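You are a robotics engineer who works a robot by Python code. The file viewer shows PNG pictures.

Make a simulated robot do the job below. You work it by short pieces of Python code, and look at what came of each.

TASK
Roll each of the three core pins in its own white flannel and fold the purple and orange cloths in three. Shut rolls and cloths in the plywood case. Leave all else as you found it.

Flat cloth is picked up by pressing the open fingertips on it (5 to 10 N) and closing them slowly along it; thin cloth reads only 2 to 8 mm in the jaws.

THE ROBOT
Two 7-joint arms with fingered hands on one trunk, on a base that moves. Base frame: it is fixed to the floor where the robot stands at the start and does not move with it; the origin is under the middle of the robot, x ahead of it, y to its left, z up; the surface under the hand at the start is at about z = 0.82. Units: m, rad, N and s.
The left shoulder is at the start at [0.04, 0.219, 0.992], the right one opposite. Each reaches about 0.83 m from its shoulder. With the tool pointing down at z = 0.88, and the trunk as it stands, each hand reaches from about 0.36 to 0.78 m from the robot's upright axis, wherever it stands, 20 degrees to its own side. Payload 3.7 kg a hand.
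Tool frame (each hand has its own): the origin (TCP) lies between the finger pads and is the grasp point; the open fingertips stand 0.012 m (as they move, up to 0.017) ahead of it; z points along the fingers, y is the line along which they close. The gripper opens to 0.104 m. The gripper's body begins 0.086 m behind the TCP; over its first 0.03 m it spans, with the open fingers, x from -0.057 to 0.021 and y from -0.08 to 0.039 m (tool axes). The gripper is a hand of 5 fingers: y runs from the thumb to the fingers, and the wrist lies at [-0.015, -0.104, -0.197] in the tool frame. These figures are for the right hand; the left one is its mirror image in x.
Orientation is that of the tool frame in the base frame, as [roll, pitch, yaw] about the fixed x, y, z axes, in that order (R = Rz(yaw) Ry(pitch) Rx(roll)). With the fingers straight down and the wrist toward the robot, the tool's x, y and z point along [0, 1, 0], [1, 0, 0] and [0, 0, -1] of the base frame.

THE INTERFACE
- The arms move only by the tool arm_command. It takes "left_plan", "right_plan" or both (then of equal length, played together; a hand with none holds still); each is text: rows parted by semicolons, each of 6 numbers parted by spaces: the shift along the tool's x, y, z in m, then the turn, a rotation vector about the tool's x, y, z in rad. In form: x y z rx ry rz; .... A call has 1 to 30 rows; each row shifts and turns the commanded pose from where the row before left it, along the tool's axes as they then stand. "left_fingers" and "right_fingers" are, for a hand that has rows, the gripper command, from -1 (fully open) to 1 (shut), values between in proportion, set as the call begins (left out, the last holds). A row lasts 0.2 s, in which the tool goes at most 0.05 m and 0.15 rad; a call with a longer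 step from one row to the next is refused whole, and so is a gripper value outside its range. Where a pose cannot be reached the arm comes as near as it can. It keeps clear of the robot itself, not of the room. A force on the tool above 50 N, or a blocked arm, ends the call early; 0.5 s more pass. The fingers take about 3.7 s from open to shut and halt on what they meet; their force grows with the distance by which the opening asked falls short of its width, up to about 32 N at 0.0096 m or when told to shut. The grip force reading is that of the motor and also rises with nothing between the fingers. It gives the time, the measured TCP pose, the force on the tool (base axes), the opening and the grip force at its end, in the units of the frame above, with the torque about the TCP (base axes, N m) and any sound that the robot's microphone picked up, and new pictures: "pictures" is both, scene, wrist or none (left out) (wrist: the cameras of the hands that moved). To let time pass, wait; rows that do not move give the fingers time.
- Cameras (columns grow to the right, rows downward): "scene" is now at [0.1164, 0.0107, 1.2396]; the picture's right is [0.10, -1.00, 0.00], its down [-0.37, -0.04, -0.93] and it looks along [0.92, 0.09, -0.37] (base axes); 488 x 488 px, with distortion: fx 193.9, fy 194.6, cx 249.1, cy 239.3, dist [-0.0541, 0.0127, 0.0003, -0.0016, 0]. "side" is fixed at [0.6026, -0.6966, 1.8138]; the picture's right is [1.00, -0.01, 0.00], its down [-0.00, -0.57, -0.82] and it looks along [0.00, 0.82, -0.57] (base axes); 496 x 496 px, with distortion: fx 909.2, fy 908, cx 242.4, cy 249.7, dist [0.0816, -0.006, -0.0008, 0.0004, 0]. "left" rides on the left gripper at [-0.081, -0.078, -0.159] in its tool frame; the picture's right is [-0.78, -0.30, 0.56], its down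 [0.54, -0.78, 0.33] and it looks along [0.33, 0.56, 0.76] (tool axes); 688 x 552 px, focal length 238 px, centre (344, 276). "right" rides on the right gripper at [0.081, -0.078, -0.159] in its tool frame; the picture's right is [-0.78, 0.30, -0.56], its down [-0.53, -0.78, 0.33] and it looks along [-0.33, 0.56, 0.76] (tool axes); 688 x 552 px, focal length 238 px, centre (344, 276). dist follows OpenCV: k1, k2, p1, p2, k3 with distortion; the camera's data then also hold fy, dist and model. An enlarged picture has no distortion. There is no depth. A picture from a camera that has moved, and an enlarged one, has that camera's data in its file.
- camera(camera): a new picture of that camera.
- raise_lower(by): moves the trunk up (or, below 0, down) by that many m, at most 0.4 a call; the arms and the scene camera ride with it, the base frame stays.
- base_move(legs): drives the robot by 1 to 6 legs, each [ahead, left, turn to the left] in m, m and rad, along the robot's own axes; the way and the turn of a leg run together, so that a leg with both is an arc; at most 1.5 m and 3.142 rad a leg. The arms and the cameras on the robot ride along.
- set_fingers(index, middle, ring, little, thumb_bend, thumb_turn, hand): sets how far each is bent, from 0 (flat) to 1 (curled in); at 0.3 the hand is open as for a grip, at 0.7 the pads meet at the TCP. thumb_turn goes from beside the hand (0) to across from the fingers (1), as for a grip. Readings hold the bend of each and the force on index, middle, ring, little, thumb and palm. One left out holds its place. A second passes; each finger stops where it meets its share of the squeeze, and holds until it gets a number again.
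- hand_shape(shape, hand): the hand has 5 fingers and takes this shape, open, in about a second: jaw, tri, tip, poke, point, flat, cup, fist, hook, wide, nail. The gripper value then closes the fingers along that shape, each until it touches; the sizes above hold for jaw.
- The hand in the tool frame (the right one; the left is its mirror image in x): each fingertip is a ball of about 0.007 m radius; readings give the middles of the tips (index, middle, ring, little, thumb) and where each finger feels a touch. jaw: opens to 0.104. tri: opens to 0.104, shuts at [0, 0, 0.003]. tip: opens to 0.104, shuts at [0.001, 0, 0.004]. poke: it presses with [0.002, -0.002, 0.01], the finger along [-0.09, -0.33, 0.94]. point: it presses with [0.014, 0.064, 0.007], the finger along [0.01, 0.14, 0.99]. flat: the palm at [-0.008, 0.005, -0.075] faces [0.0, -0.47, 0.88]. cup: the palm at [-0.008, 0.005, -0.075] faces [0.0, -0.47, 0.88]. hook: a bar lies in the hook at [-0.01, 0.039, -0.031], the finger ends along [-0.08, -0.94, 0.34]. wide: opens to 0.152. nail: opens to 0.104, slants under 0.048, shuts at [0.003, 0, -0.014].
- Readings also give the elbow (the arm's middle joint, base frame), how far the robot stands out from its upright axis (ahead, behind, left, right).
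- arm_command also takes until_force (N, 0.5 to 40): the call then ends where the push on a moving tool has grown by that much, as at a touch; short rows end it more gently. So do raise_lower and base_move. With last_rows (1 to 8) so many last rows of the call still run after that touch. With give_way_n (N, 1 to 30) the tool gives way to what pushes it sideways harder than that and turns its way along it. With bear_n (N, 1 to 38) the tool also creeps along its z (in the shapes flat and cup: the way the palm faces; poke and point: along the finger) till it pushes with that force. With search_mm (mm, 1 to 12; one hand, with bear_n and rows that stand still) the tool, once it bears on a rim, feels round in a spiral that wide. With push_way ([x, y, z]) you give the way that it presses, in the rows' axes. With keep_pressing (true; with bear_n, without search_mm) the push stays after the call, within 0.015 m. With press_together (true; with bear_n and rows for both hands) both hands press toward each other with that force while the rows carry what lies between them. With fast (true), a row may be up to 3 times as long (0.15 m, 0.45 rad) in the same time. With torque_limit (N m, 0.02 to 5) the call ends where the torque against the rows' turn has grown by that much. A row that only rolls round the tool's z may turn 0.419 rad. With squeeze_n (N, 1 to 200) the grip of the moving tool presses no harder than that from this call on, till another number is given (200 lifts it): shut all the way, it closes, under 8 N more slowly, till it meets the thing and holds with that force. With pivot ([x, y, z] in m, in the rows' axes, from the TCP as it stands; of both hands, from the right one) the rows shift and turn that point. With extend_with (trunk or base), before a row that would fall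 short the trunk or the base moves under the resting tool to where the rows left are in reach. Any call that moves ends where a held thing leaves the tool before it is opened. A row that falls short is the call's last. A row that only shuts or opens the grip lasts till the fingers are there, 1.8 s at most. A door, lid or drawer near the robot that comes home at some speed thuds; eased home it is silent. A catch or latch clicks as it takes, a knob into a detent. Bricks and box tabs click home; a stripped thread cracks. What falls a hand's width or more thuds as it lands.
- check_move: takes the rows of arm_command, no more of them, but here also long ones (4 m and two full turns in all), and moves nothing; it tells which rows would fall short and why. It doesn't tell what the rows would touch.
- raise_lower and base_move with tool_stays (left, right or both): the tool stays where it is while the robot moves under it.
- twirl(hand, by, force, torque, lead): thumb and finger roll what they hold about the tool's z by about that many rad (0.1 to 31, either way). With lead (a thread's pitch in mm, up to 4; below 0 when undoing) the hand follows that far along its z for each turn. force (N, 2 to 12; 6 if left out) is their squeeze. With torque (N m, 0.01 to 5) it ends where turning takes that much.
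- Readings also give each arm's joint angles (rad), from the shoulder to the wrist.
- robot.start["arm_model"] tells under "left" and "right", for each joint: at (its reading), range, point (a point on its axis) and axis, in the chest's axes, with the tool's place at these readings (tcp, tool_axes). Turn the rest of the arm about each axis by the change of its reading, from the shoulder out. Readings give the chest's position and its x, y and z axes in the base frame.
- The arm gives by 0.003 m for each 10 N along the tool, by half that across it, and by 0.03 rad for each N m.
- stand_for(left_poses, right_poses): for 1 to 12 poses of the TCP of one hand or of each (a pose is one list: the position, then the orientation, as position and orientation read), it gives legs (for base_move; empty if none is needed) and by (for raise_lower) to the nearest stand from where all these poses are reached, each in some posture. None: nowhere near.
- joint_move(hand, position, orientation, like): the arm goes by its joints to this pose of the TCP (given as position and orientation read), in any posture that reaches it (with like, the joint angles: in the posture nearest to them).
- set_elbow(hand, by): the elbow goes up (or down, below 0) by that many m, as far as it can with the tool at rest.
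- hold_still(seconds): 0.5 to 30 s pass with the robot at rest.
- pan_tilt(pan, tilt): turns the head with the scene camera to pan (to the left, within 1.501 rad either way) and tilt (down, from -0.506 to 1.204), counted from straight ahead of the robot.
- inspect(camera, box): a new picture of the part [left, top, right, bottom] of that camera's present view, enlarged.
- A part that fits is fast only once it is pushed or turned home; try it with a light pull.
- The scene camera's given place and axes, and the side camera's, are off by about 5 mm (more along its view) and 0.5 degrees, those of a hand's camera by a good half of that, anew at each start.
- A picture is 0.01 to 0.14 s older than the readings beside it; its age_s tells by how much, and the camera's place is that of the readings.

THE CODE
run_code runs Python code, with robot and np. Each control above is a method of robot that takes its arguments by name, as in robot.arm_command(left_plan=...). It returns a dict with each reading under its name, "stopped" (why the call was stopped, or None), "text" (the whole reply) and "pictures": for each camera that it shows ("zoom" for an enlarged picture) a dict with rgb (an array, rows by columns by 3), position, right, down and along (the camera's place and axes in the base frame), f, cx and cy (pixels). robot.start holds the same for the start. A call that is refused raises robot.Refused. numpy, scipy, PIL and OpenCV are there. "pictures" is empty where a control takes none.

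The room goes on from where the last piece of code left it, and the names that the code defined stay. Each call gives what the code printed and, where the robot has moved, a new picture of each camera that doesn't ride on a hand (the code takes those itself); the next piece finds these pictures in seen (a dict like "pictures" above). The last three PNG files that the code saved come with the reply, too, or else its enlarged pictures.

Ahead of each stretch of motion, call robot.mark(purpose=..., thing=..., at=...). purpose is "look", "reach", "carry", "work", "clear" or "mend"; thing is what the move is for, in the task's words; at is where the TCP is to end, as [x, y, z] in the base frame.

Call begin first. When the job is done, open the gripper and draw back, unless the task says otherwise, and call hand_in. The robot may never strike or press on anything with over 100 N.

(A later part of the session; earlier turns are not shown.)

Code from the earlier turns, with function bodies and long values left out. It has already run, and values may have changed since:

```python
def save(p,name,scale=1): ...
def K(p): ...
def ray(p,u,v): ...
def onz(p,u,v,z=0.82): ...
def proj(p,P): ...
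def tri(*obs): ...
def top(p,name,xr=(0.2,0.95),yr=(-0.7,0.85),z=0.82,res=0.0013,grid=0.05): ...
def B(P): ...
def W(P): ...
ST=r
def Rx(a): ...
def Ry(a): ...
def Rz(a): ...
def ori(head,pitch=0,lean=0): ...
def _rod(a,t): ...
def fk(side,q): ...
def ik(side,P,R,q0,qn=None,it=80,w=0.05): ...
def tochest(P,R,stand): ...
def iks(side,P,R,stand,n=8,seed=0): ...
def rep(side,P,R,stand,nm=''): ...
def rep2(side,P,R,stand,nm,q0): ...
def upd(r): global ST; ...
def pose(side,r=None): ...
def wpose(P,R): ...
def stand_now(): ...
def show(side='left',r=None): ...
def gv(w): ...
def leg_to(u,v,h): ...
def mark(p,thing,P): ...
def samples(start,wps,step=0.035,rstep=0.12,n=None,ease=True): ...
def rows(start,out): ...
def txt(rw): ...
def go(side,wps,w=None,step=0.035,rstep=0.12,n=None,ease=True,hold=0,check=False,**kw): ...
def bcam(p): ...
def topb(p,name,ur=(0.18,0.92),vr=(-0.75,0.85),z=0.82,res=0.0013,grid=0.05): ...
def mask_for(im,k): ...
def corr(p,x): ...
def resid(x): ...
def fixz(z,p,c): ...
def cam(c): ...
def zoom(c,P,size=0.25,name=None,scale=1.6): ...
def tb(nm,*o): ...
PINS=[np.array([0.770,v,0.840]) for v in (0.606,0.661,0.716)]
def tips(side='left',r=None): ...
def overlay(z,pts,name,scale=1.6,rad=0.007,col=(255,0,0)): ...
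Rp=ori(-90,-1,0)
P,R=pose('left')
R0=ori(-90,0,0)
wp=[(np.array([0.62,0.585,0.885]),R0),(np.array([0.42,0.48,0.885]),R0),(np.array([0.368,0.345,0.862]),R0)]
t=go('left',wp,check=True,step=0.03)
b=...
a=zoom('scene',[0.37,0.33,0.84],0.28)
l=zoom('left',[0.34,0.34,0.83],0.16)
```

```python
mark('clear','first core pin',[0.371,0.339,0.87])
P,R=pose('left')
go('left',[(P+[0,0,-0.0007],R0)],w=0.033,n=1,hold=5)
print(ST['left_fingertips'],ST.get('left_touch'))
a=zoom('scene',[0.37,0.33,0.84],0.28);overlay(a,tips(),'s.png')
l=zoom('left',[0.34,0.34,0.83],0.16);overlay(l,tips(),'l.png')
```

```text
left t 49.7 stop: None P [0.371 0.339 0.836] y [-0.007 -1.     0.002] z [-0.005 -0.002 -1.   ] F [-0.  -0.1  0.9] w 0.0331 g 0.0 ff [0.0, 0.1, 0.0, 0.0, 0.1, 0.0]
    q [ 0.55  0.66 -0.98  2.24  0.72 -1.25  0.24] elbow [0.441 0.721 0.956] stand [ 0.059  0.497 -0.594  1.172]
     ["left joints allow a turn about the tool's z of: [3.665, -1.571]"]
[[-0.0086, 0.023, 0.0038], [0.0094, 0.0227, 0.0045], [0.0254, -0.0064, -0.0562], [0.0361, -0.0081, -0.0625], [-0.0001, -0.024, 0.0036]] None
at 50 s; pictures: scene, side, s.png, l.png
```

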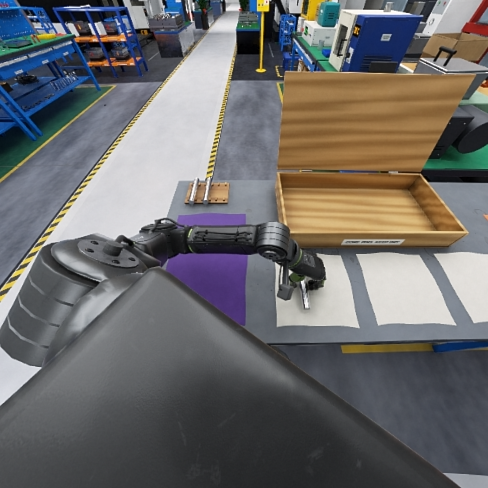

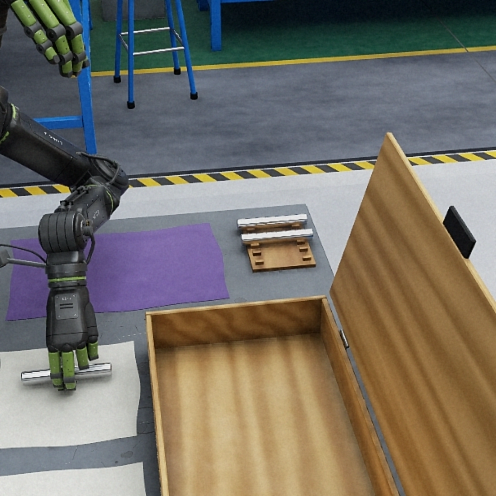

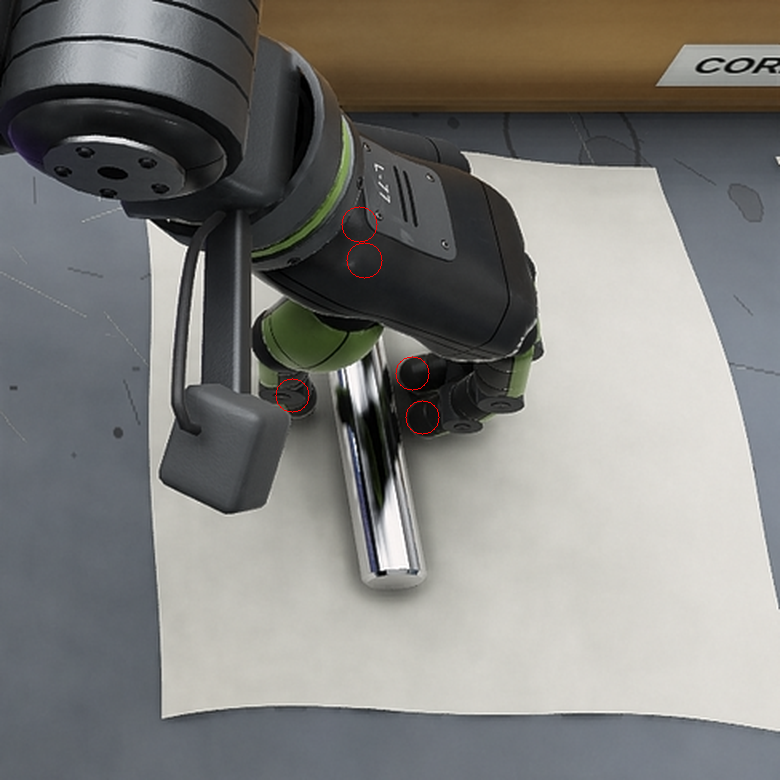

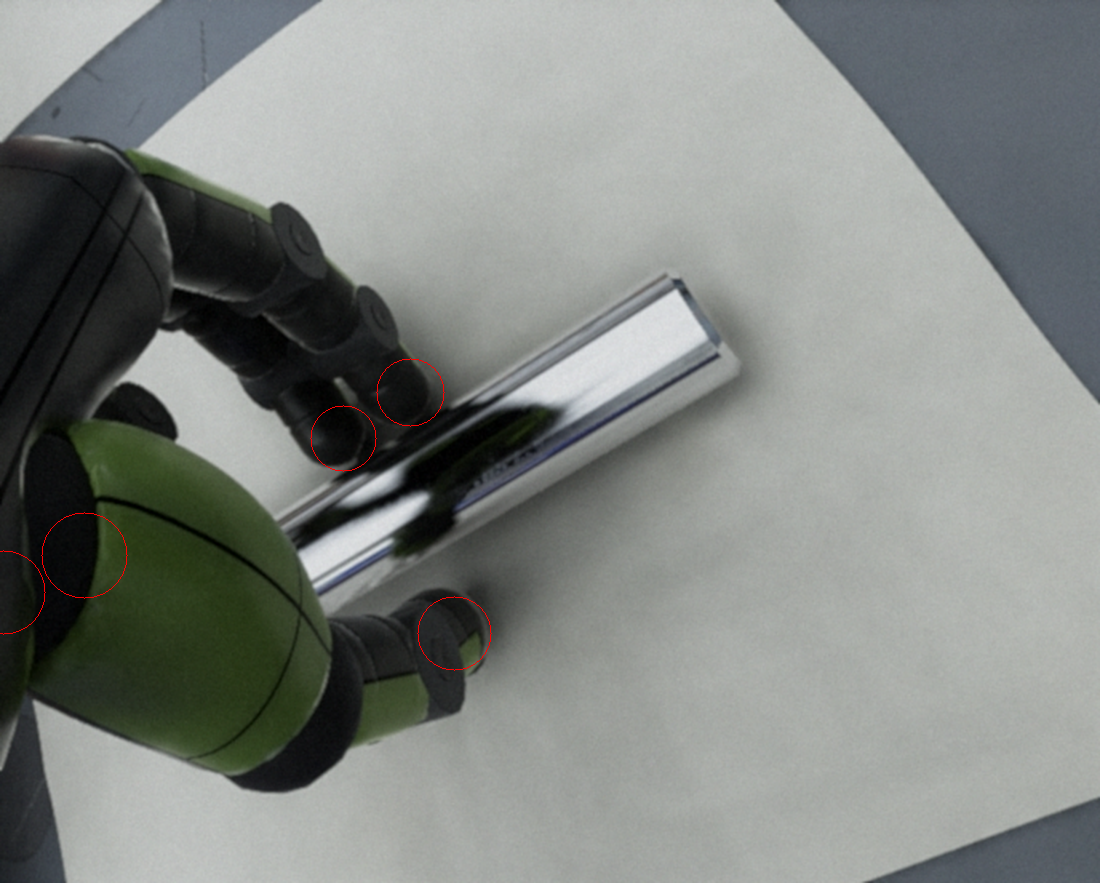

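```python
mark('reach','left white flannel',[0.371,0.387,0.833])
go('left',[(np.array([0.371,0.339,0.852]),R0),(np.array([0.371,0.350,0.866]),R0),(np.array([0.371,0.378,0.866]),R0),(np.array([0.371,0.387,0.845]),R0)],step=0.014)
go('left',[(np.array([0.371,0.387,0.826]),R0)],step=0.004,until_force=3)
a=zoom('scene',[0.37,0.35,0.84],0.28);overlay(a,tips(),'s.png')
l=zoom('left',[0.35,0.38,0.83],0.16);overlay(l,tips(),'l.png')
print(tips())
```

```text
left t 51.8 stop: None P [0.372 0.387 0.845] y [ 0.002 -1.     0.   ] z [ 0.002 -0.    -1.   ] F [ 0.1 -0.3  0.1] w 0.0334 g 0.1 ff [0.0, 0.0, 0.0, 0.0, 0.0, 0.0]
    q [ 0.48  0.82 -0.92  2.38  0.75 -1.22  0.25] elbow [0.438 0.773 0.976] stand [ 0.059  0.497 -0.594  1.172]
     ["left joints allow a turn about the tool's z of: [4.014, -1.571]"]
left t 53.4 stop: stopped in row 5 (left hand): the force on the tool changed by as much as was asked; the commanded pose now lies on the row's line, as far along as the tool got P [0.371 0.387 0.836] y [ 0.002 -1.     0.   ] z [ 0.002 -0.    -1.   ] F [-0.  -0.2  0.8] w 0.0334 g 0.1 ff [0.0, 0.0, 0.0, 0.0, 0.1, 0.0]
    q [ 0.46  0.82 -0.93  2.36  0.73 -1.19  0.24] elbow [0.434 0.774 0.973] stand [ 0.059  0.497 -0.594  1.172]
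     ["left joints allow a turn about the tool's z of: [4.014, -1.571]", "stopped in row 5 (left hand): the force on the tool changed by as much as was asked; the commanded pose now lies on the row's line, as far along as the tool got"]
[[0.362 0.364 0.832]
 [0.38  0.363 0.832]
 [0.396 0.394 0.891]
 [0.407 0.395 0.898]
 [0.371 0.411 0.833]]
at 53 s; pictures: scene, side, s.png, l.png
```

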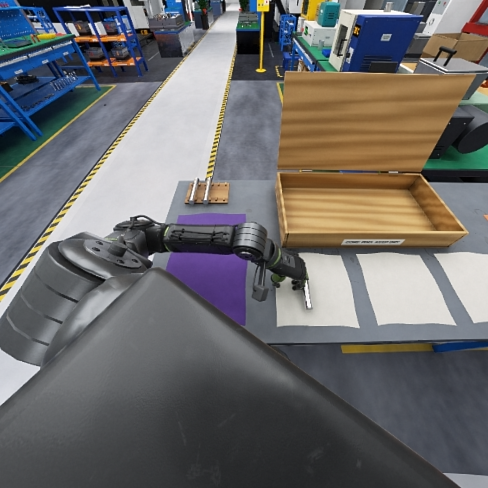

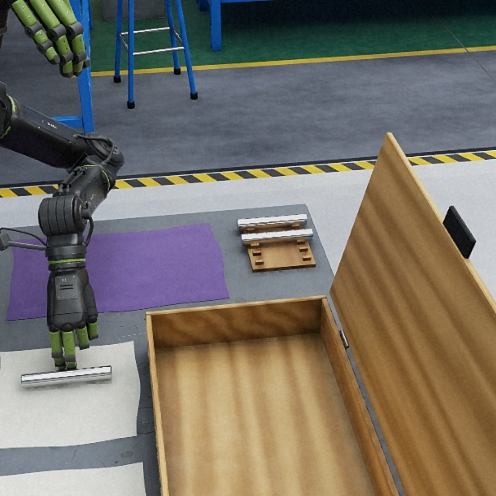

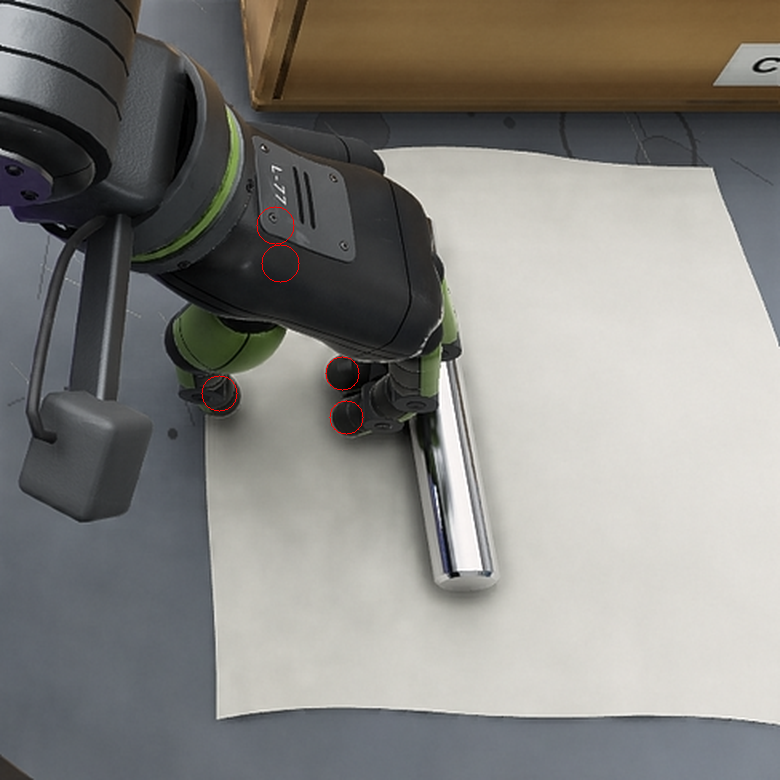

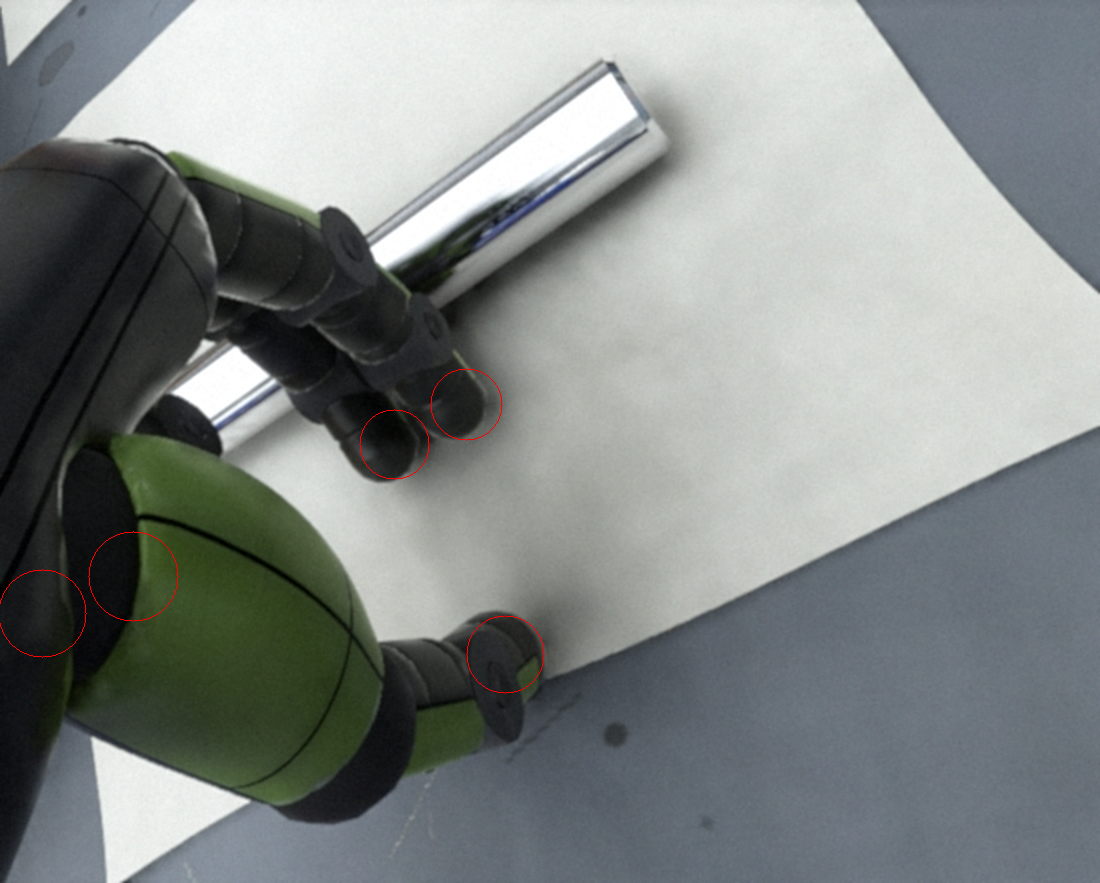

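```python
mark('work','left white flannel',[0.371,0.372,0.834])
go('left',[],hold=3,bear_n=6)
P,R=pose('left')
go('left',[(P+[0,-0.014,0],R)],w=0,n=6,ease=False,hold=3,bear_n=6,squeeze_n=15)
print(ST['left_fingertips'],ST.get('left_touch'))
a=zoom('scene',[0.37,0.35,0.84],0.28,'s.png')
l=zoom('left',[0.35,0.37,0.83],0.2,'l.png')
b=zoom('side',[0.38,0.35,0.83],0.26,'d.png')
```

```text
left t 54.1 stop: None P [0.371 0.387 0.835] y [ 0.002 -1.     0.002] z [ 0.003 -0.002 -1.   ] F [-0.1  0.2  6.4] w 0.0336 g 0.0 ff [0.0, 0.0, 0.1, 0.1, 1.4, 0.0]
    q [ 0.46  0.82 -0.93  2.36  0.73 -1.19  0.24] elbow [0.434 0.774 0.973] stand [ 0.059  0.497 -0.594  1.172]
     ["left joints allow a turn about the tool's z of: [4.014, -1.745]"]
left t 56.4 stop: None P [0.371 0.373 0.837] y [ 0.002 -1.     0.004] z [ 0.003 -0.004 -1.   ] F [0.1 0.6 5.7] w 0.0 g 14.8 ff [0.0, 0.0, 0.0, 0.0, 2.0, 0.1]
    q [ 0.48  0.77 -0.94  2.33  0.72 -1.22  0.24] elbow [0.436 0.758 0.966] stand [ 0.059  0.497 -0.594  1.172]
     ["left joints allow a turn about the tool's z of: [3.84, -1.571]"]
[[-0.0098, 0.0006, 0.0042], [0.0088, 0.002, 0.0051], [0.0257, -0.0071, -0.0583], [0.0361, -0.008, -0.0655], [0.0006, -0.0083, 0.0037]] [None, None, None, None, [-0.0033, -0.0126, 0.013]]
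at 57 s; pictures: scene, side, s.png, l.png, d.png
```

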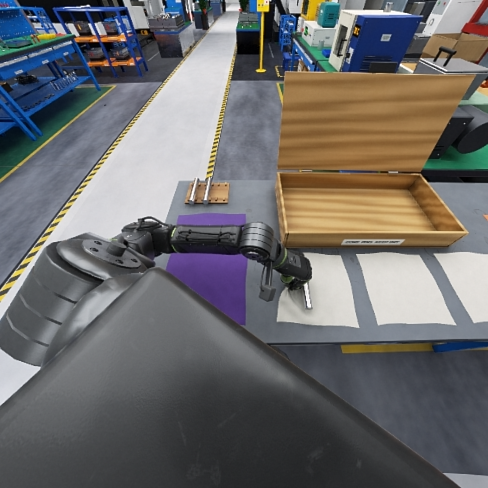

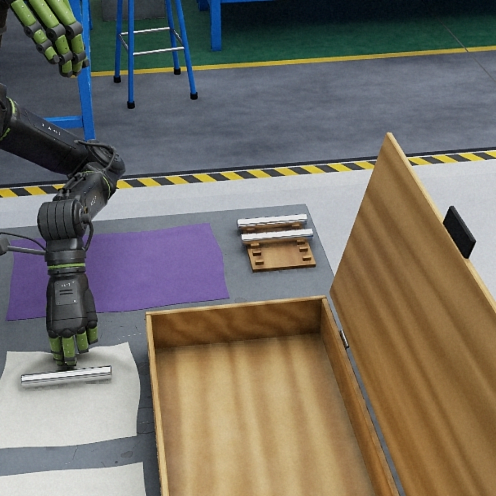

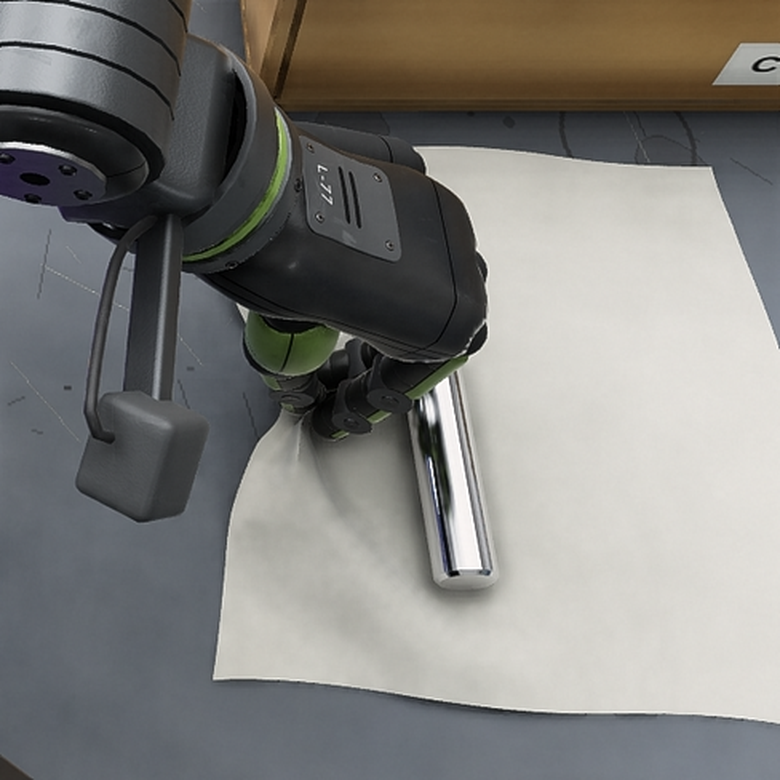

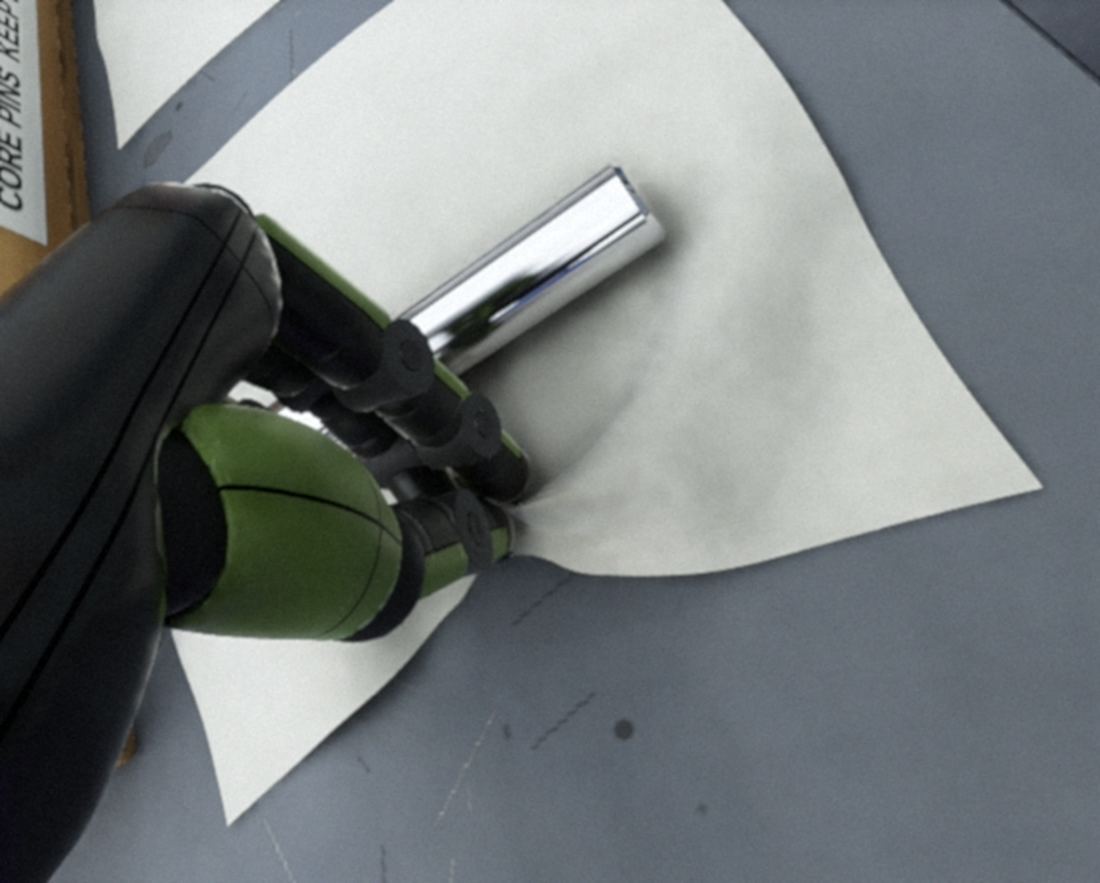

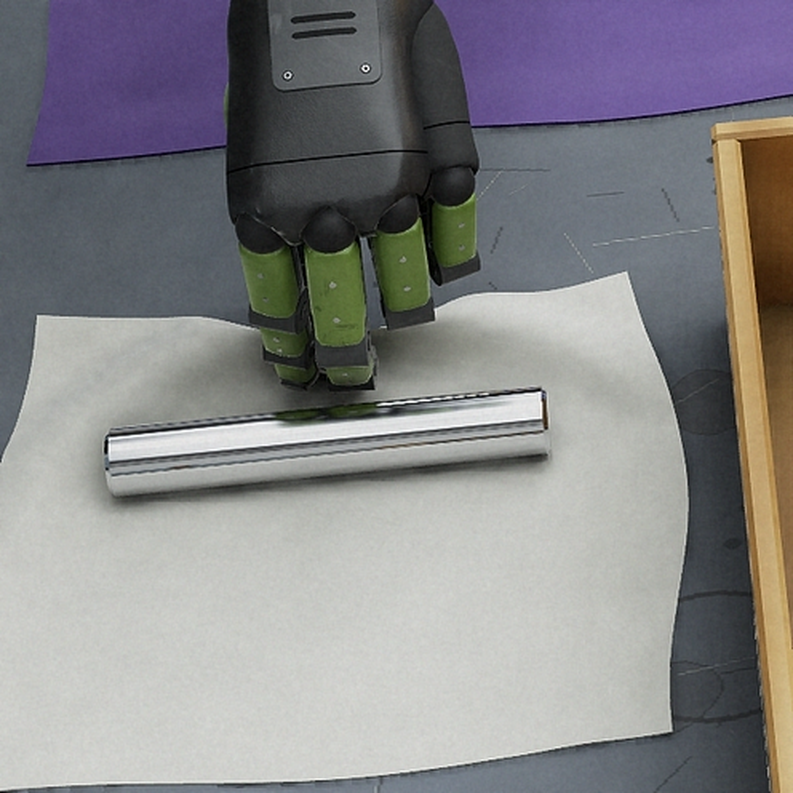

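```python
l=zoom('left',[0.365,0.375,0.83],0.07,'l0.png')
mark('work','left white flannel',[0.371,0.32,0.86])
P,R=pose('left')
go('left',[(P+[0,-0.003,0.026],R0)],step=0.009)
a=zoom('scene',[0.37,0.35,0.84],0.28,'s.png')
l=zoom('left',[0.35,0.37,0.84],0.2,'l.png')
```

```text
left t 58.0 stop: None P [0.371 0.37  0.859] y [ 0.    -1.    -0.007] z [ 0.002  0.007 -1.   ] F [ 0.2 -0.8 -0.4] w 0.0 g 15.1 ff [0.1, 0.0, 0.1, 0.1, 0.0, 0.0]
    q [ 0.55  0.75 -0.92  2.36  0.77 -1.3   0.27] elbow [0.446 0.746 0.971] stand [ 0.059  0.497 -0.594  1.172]
     ["left joints allow a turn about the tool's z of: [3.84, -1.047]"]
at 59 s; pictures: scene, side, l0.png, s.png, l.png
```

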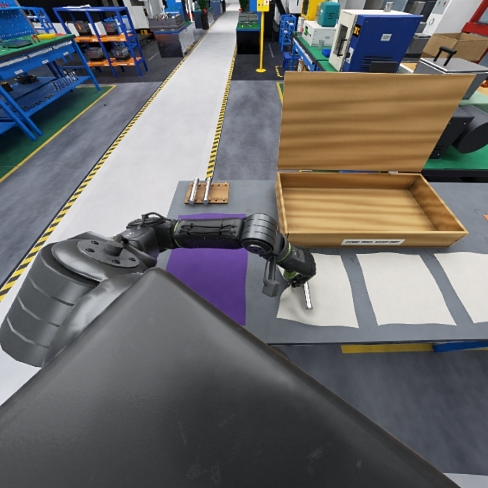

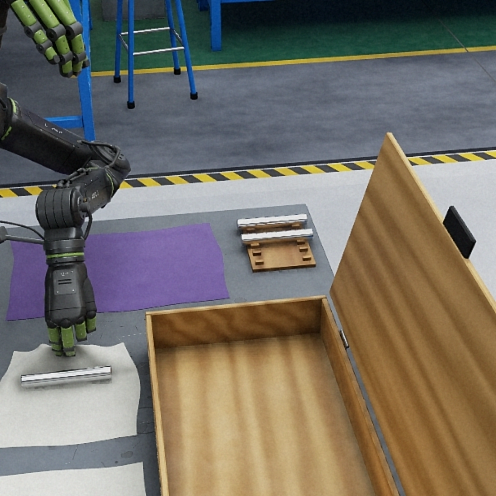

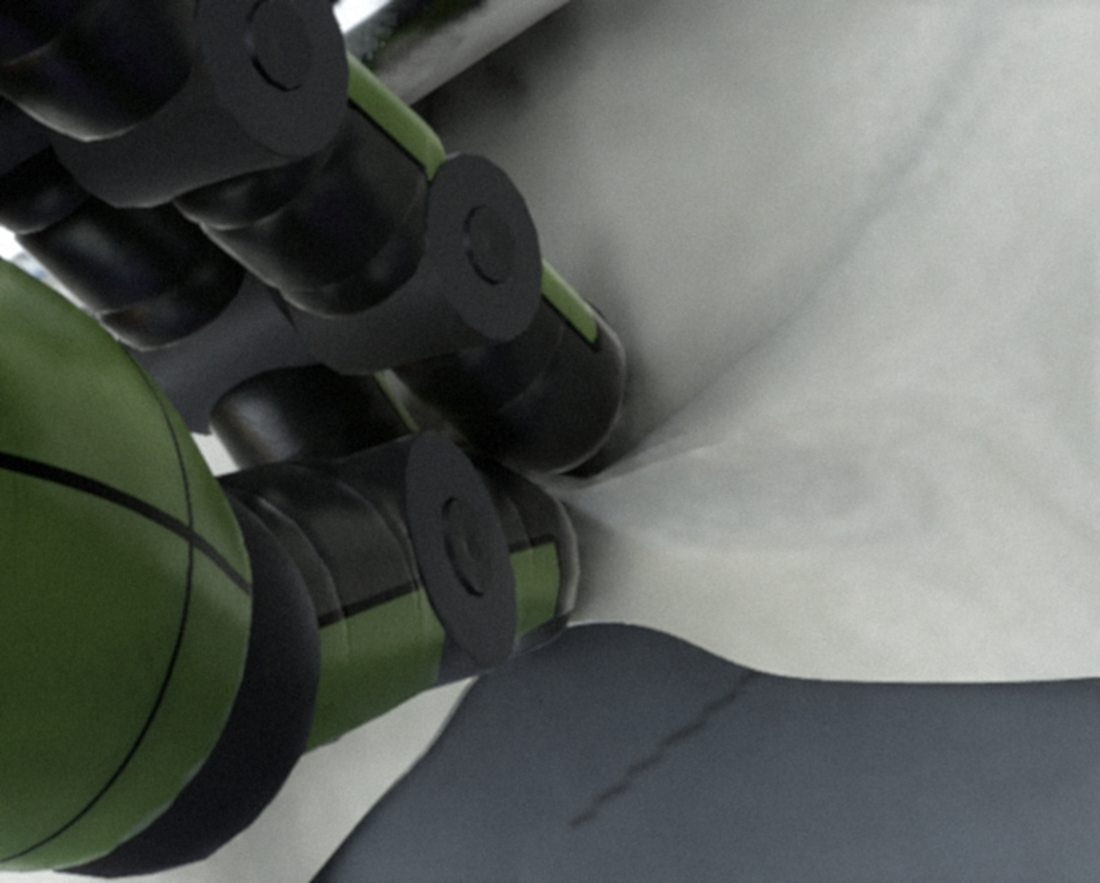

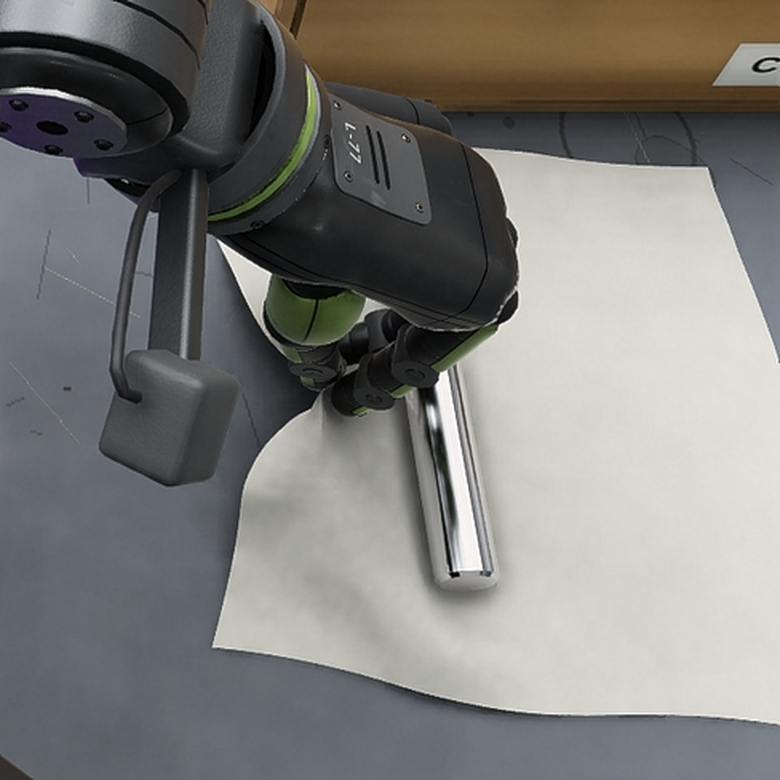

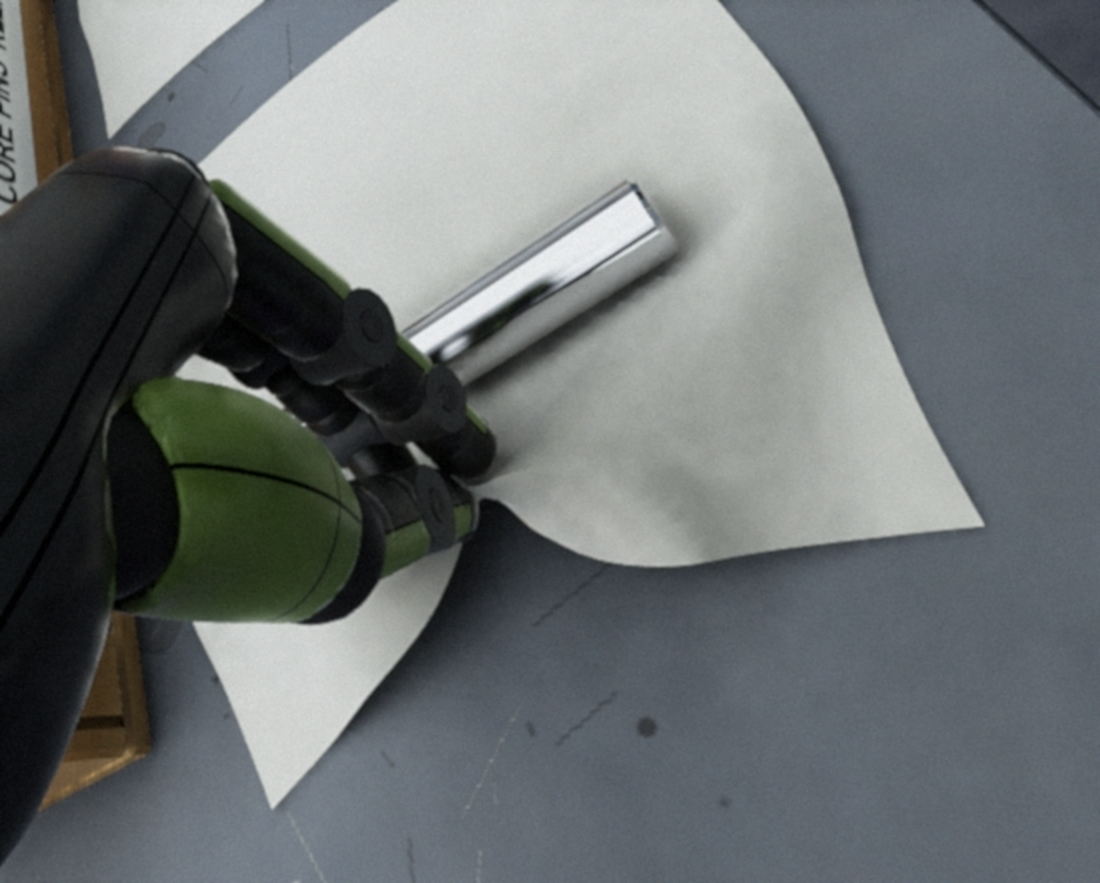

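```python
go('left',[(np.array([0.371,0.362,0.880]),ori(-90,4)),(np.array([0.371,0.345,0.889]),ori(-90,10)),(np.array([0.371,0.328,0.886]),ori(-90,16))],step=0.008)
a=zoom('scene',[0.37,0.35,0.84],0.28,'s.png')
l=zoom('left',[0.35,0.35,0.85],0.2,'l.png')
b=zoom('side',[0.38,0.35,0.85],0.26,'d.png')
```

```text
left t 61.2 stop: None P [0.371 0.328 0.886] y [-0.004 -0.962 -0.274] z [-0.002  0.274 -0.962] F [ 0.4 -0.2 -0.4] w 0.0 g 15.2 ff [0.0, 0.1, 0.1, 0.0, 0.0, 0.0]
    q [ 0.84  0.44 -1.01  2.13  0.92 -1.69  0.35] elbow [0.472 0.626 0.983] stand [ 0.059  0.497 -0.594  1.172]
     ["left joints allow a turn about the tool's z of: [3.491, -2.618]"]
at 61 s; pictures: scene, side, s.png, l.png, d.png
```

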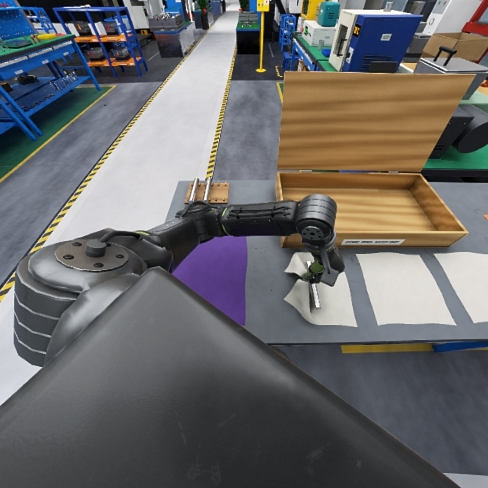

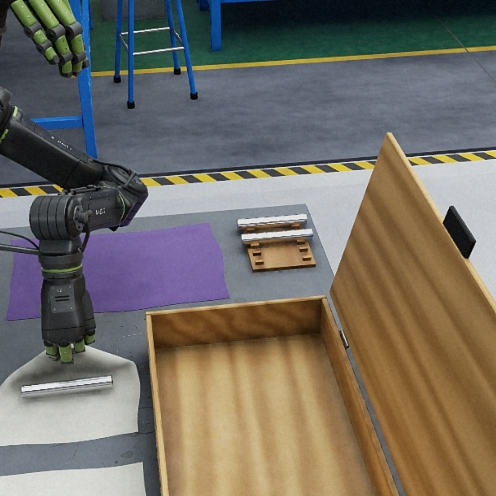

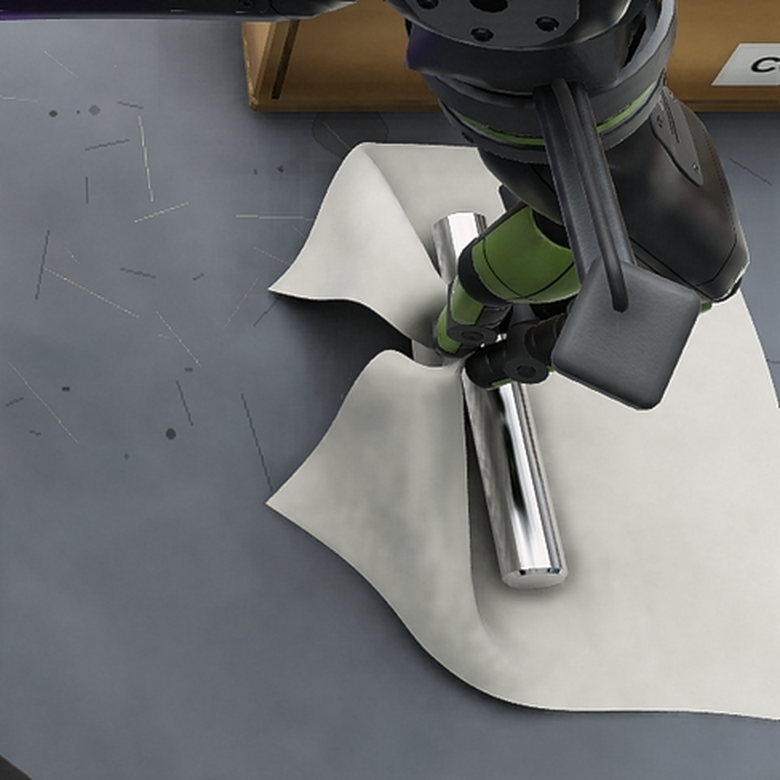

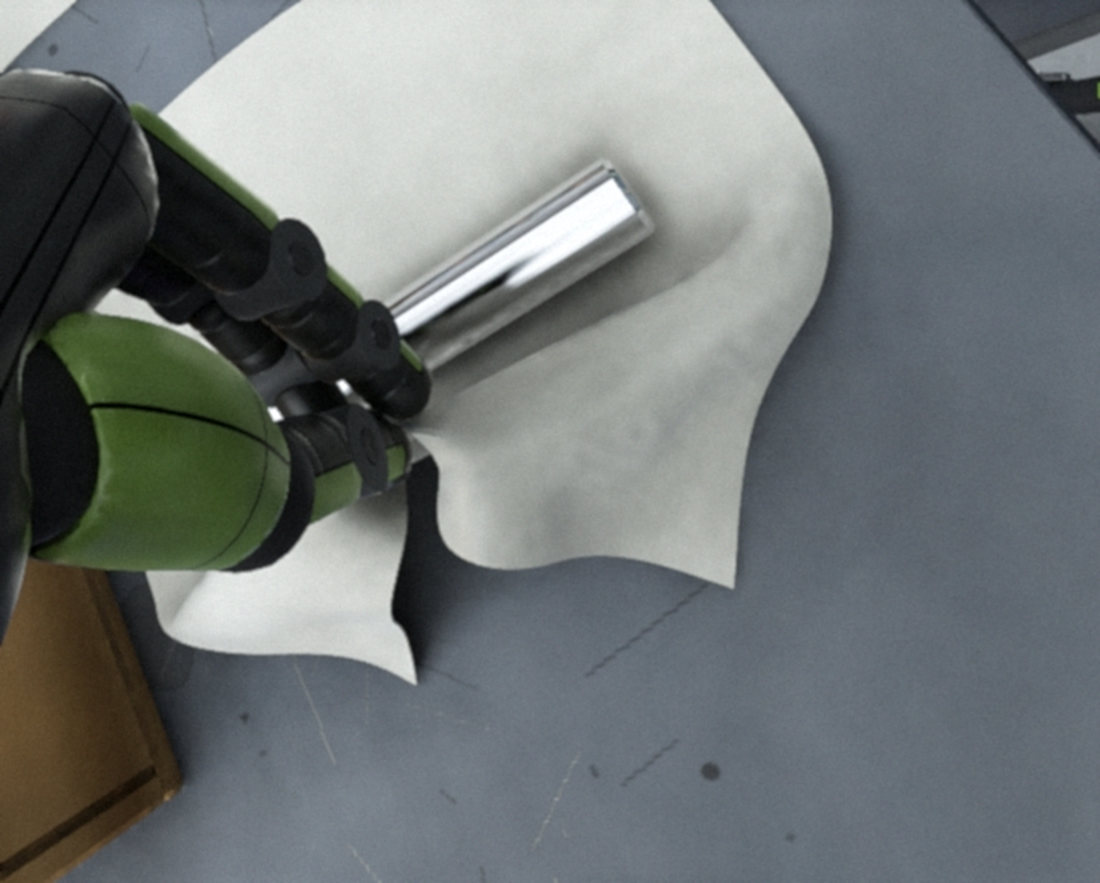

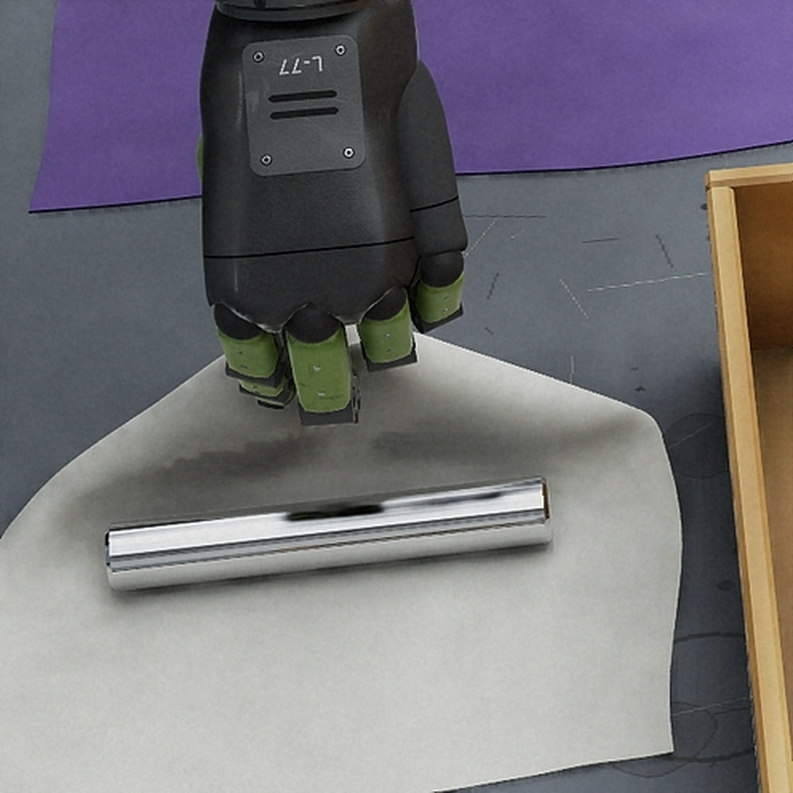

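```python
mark('work','left white flannel',[0.371,0.265,0.845])
go('left',[(np.array([0.371,0.305,0.897]),ori(-90,18)),(np.array([0.371,0.280,0.888]),ori(-90,18)),(np.array([0.371,0.265,0.866]),ori(-90,18)),(np.array([0.371,0.262,0.846]),ori(-90,18))],step=0.01)
a=zoom('scene',[0.37,0.32,0.84],0.28,'s.png')
l=zoom('left',[0.35,0.31,0.84],0.22,'l.png')
b=zoom('side',[0.38,0.32,0.85],0.26,'d.png')
```

```text
left t 64.1 stop: None P [0.371 0.262 0.846] y [-0.003 -0.953 -0.302] z [-0.001  0.302 -0.953] F [ 0.1 -0.1 -0.5] w 0.0 g 15.1 ff [0.0, 0.0, 0.1, 0.0, 0.1, 0.0]
    q [ 0.86  0.27 -1.1   1.83  0.83 -1.6   0.29] elbow [0.455 0.573 0.977] stand [ 0.059  0.497 -0.594  1.172]
     ["left joints allow a turn about the tool's z of: [2.443, -2.618]"]
at 64 s; pictures: scene, side, s.png, l.png, d.png
```

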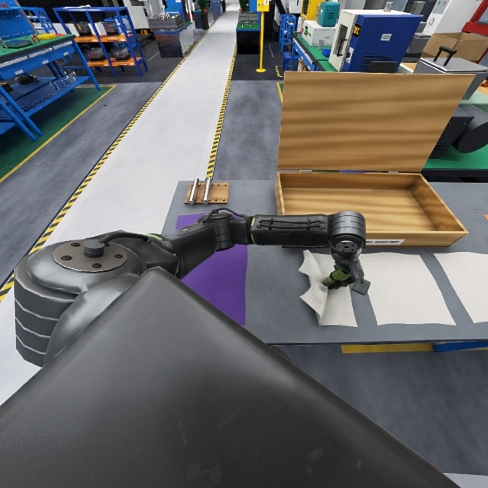

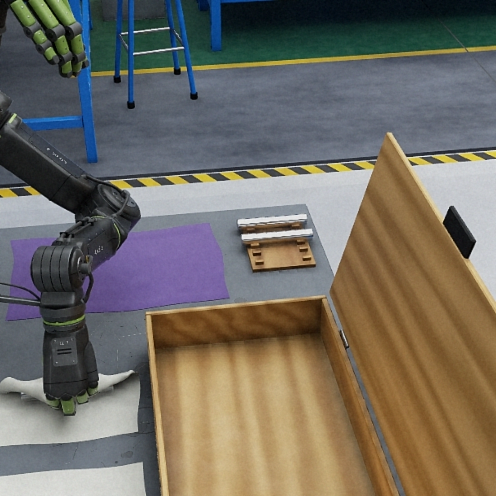

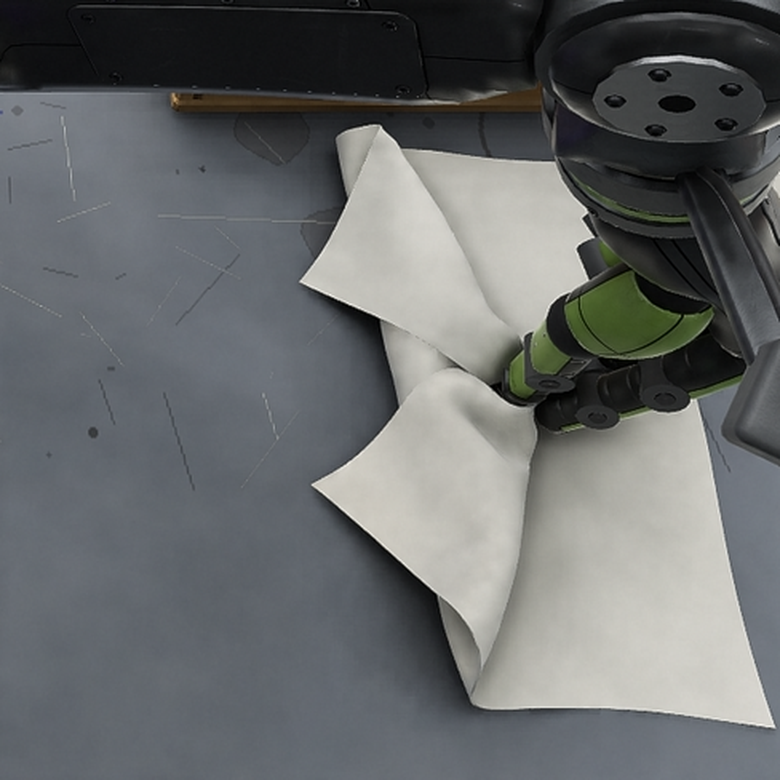

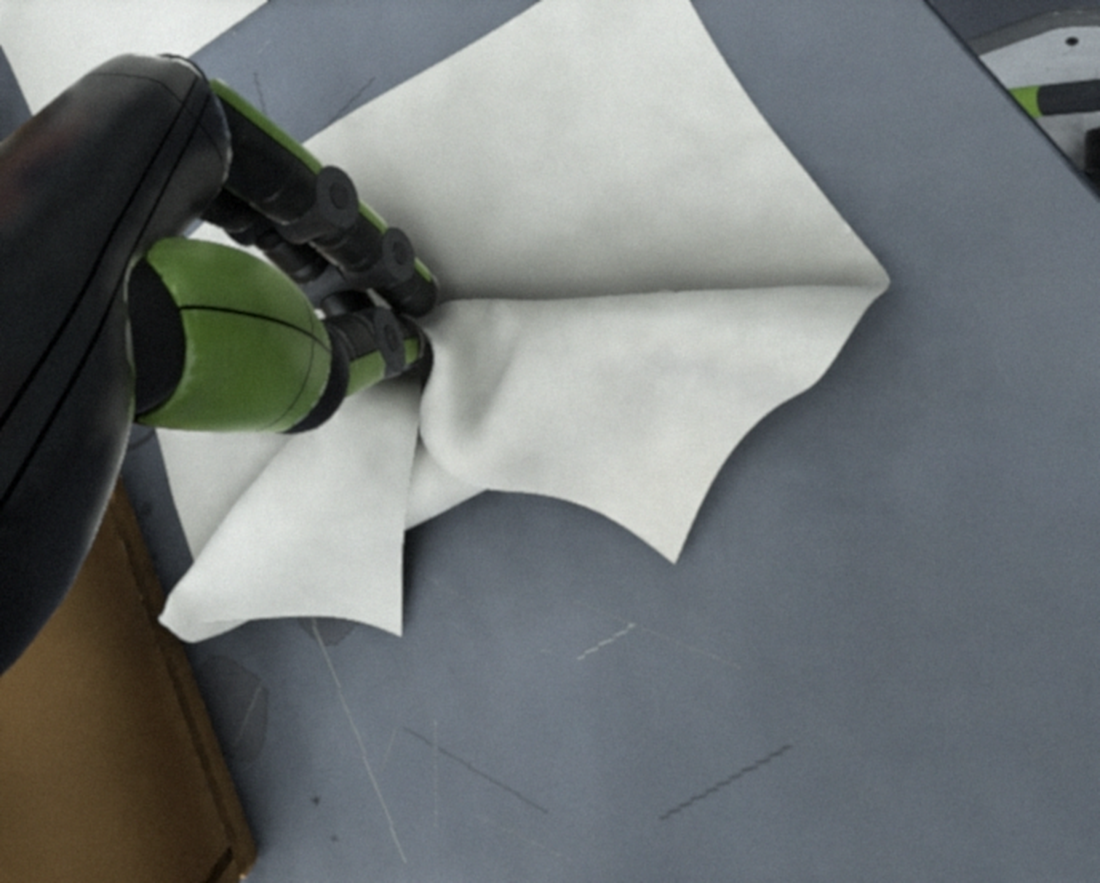

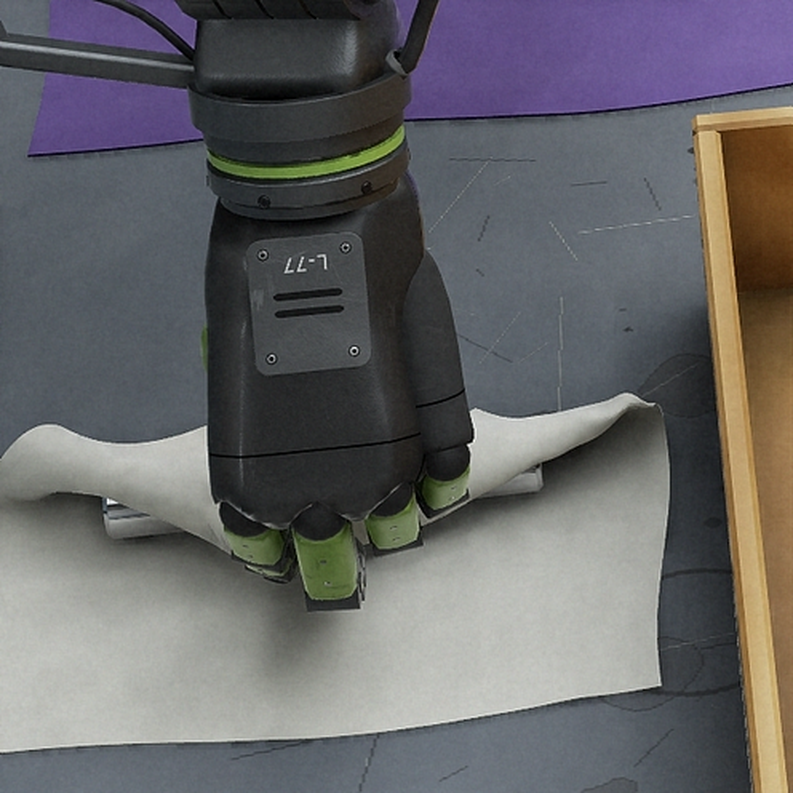

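```python
go('left',[(np.array([0.371,0.260,0.839]),ori(-90,18))],step=0.004)
mark('clear','left white flannel',[0.371,0.29,0.885])
go('left',[(np.array([0.371,0.260,0.841]),ori(-90,18)),(np.array([0.371,0.262,0.852]),ori(-90,18)),(np.array([0.371,0.28,0.878]),ori(-90,10))],w=0.03,step=0.007)
a=zoom('scene',[0.37,0.32,0.84],0.28,'s.png')
l=zoom('left',[0.35,0.31,0.84],0.22,'l.png')
b=zoom('side',[0.38,0.32,0.85],0.26,'d.png')
```

```text
left t 65.3 stop: None P [0.371 0.259 0.839] y [ 0.008 -0.95  -0.312] z [ 0.003  0.312 -0.95 ] F [ 0.3 -0.3 -0.5] w 0.0 g 14.7 ff [0.0, 0.1, 0.1, 0.1, 0.0, 0.1]
    q [ 0.86  0.26 -1.12  1.81  0.82 -1.59  0.29] elbow [0.453 0.57  0.975] stand [ 0.059  0.497 -0.594  1.172]
     ["left joints allow a turn about the tool's z of: [2.443, -2.443]"]
left t 67.3 stop: None P [0.371 0.281 0.878] y [-0.005 -0.984 -0.181] z [-0.002  0.181 -0.984] F [ 0.4 -0.3 -0.1] w 0.031 g 0.0 ff [0.1, 0.0, 0.0, 0.0, 0.1, 0.0]
    q [ 0.83  0.37 -1.03  2.03  0.84 -1.57  0.32] elbow [0.463 0.607 0.976] stand [ 0.059  0.497 -0.594  1.172]
     ["left joints allow a turn about the tool's z of: [3.316, -0.873]"]
at 67 s; pictures: scene, side, s.png, l.png, d.png
```

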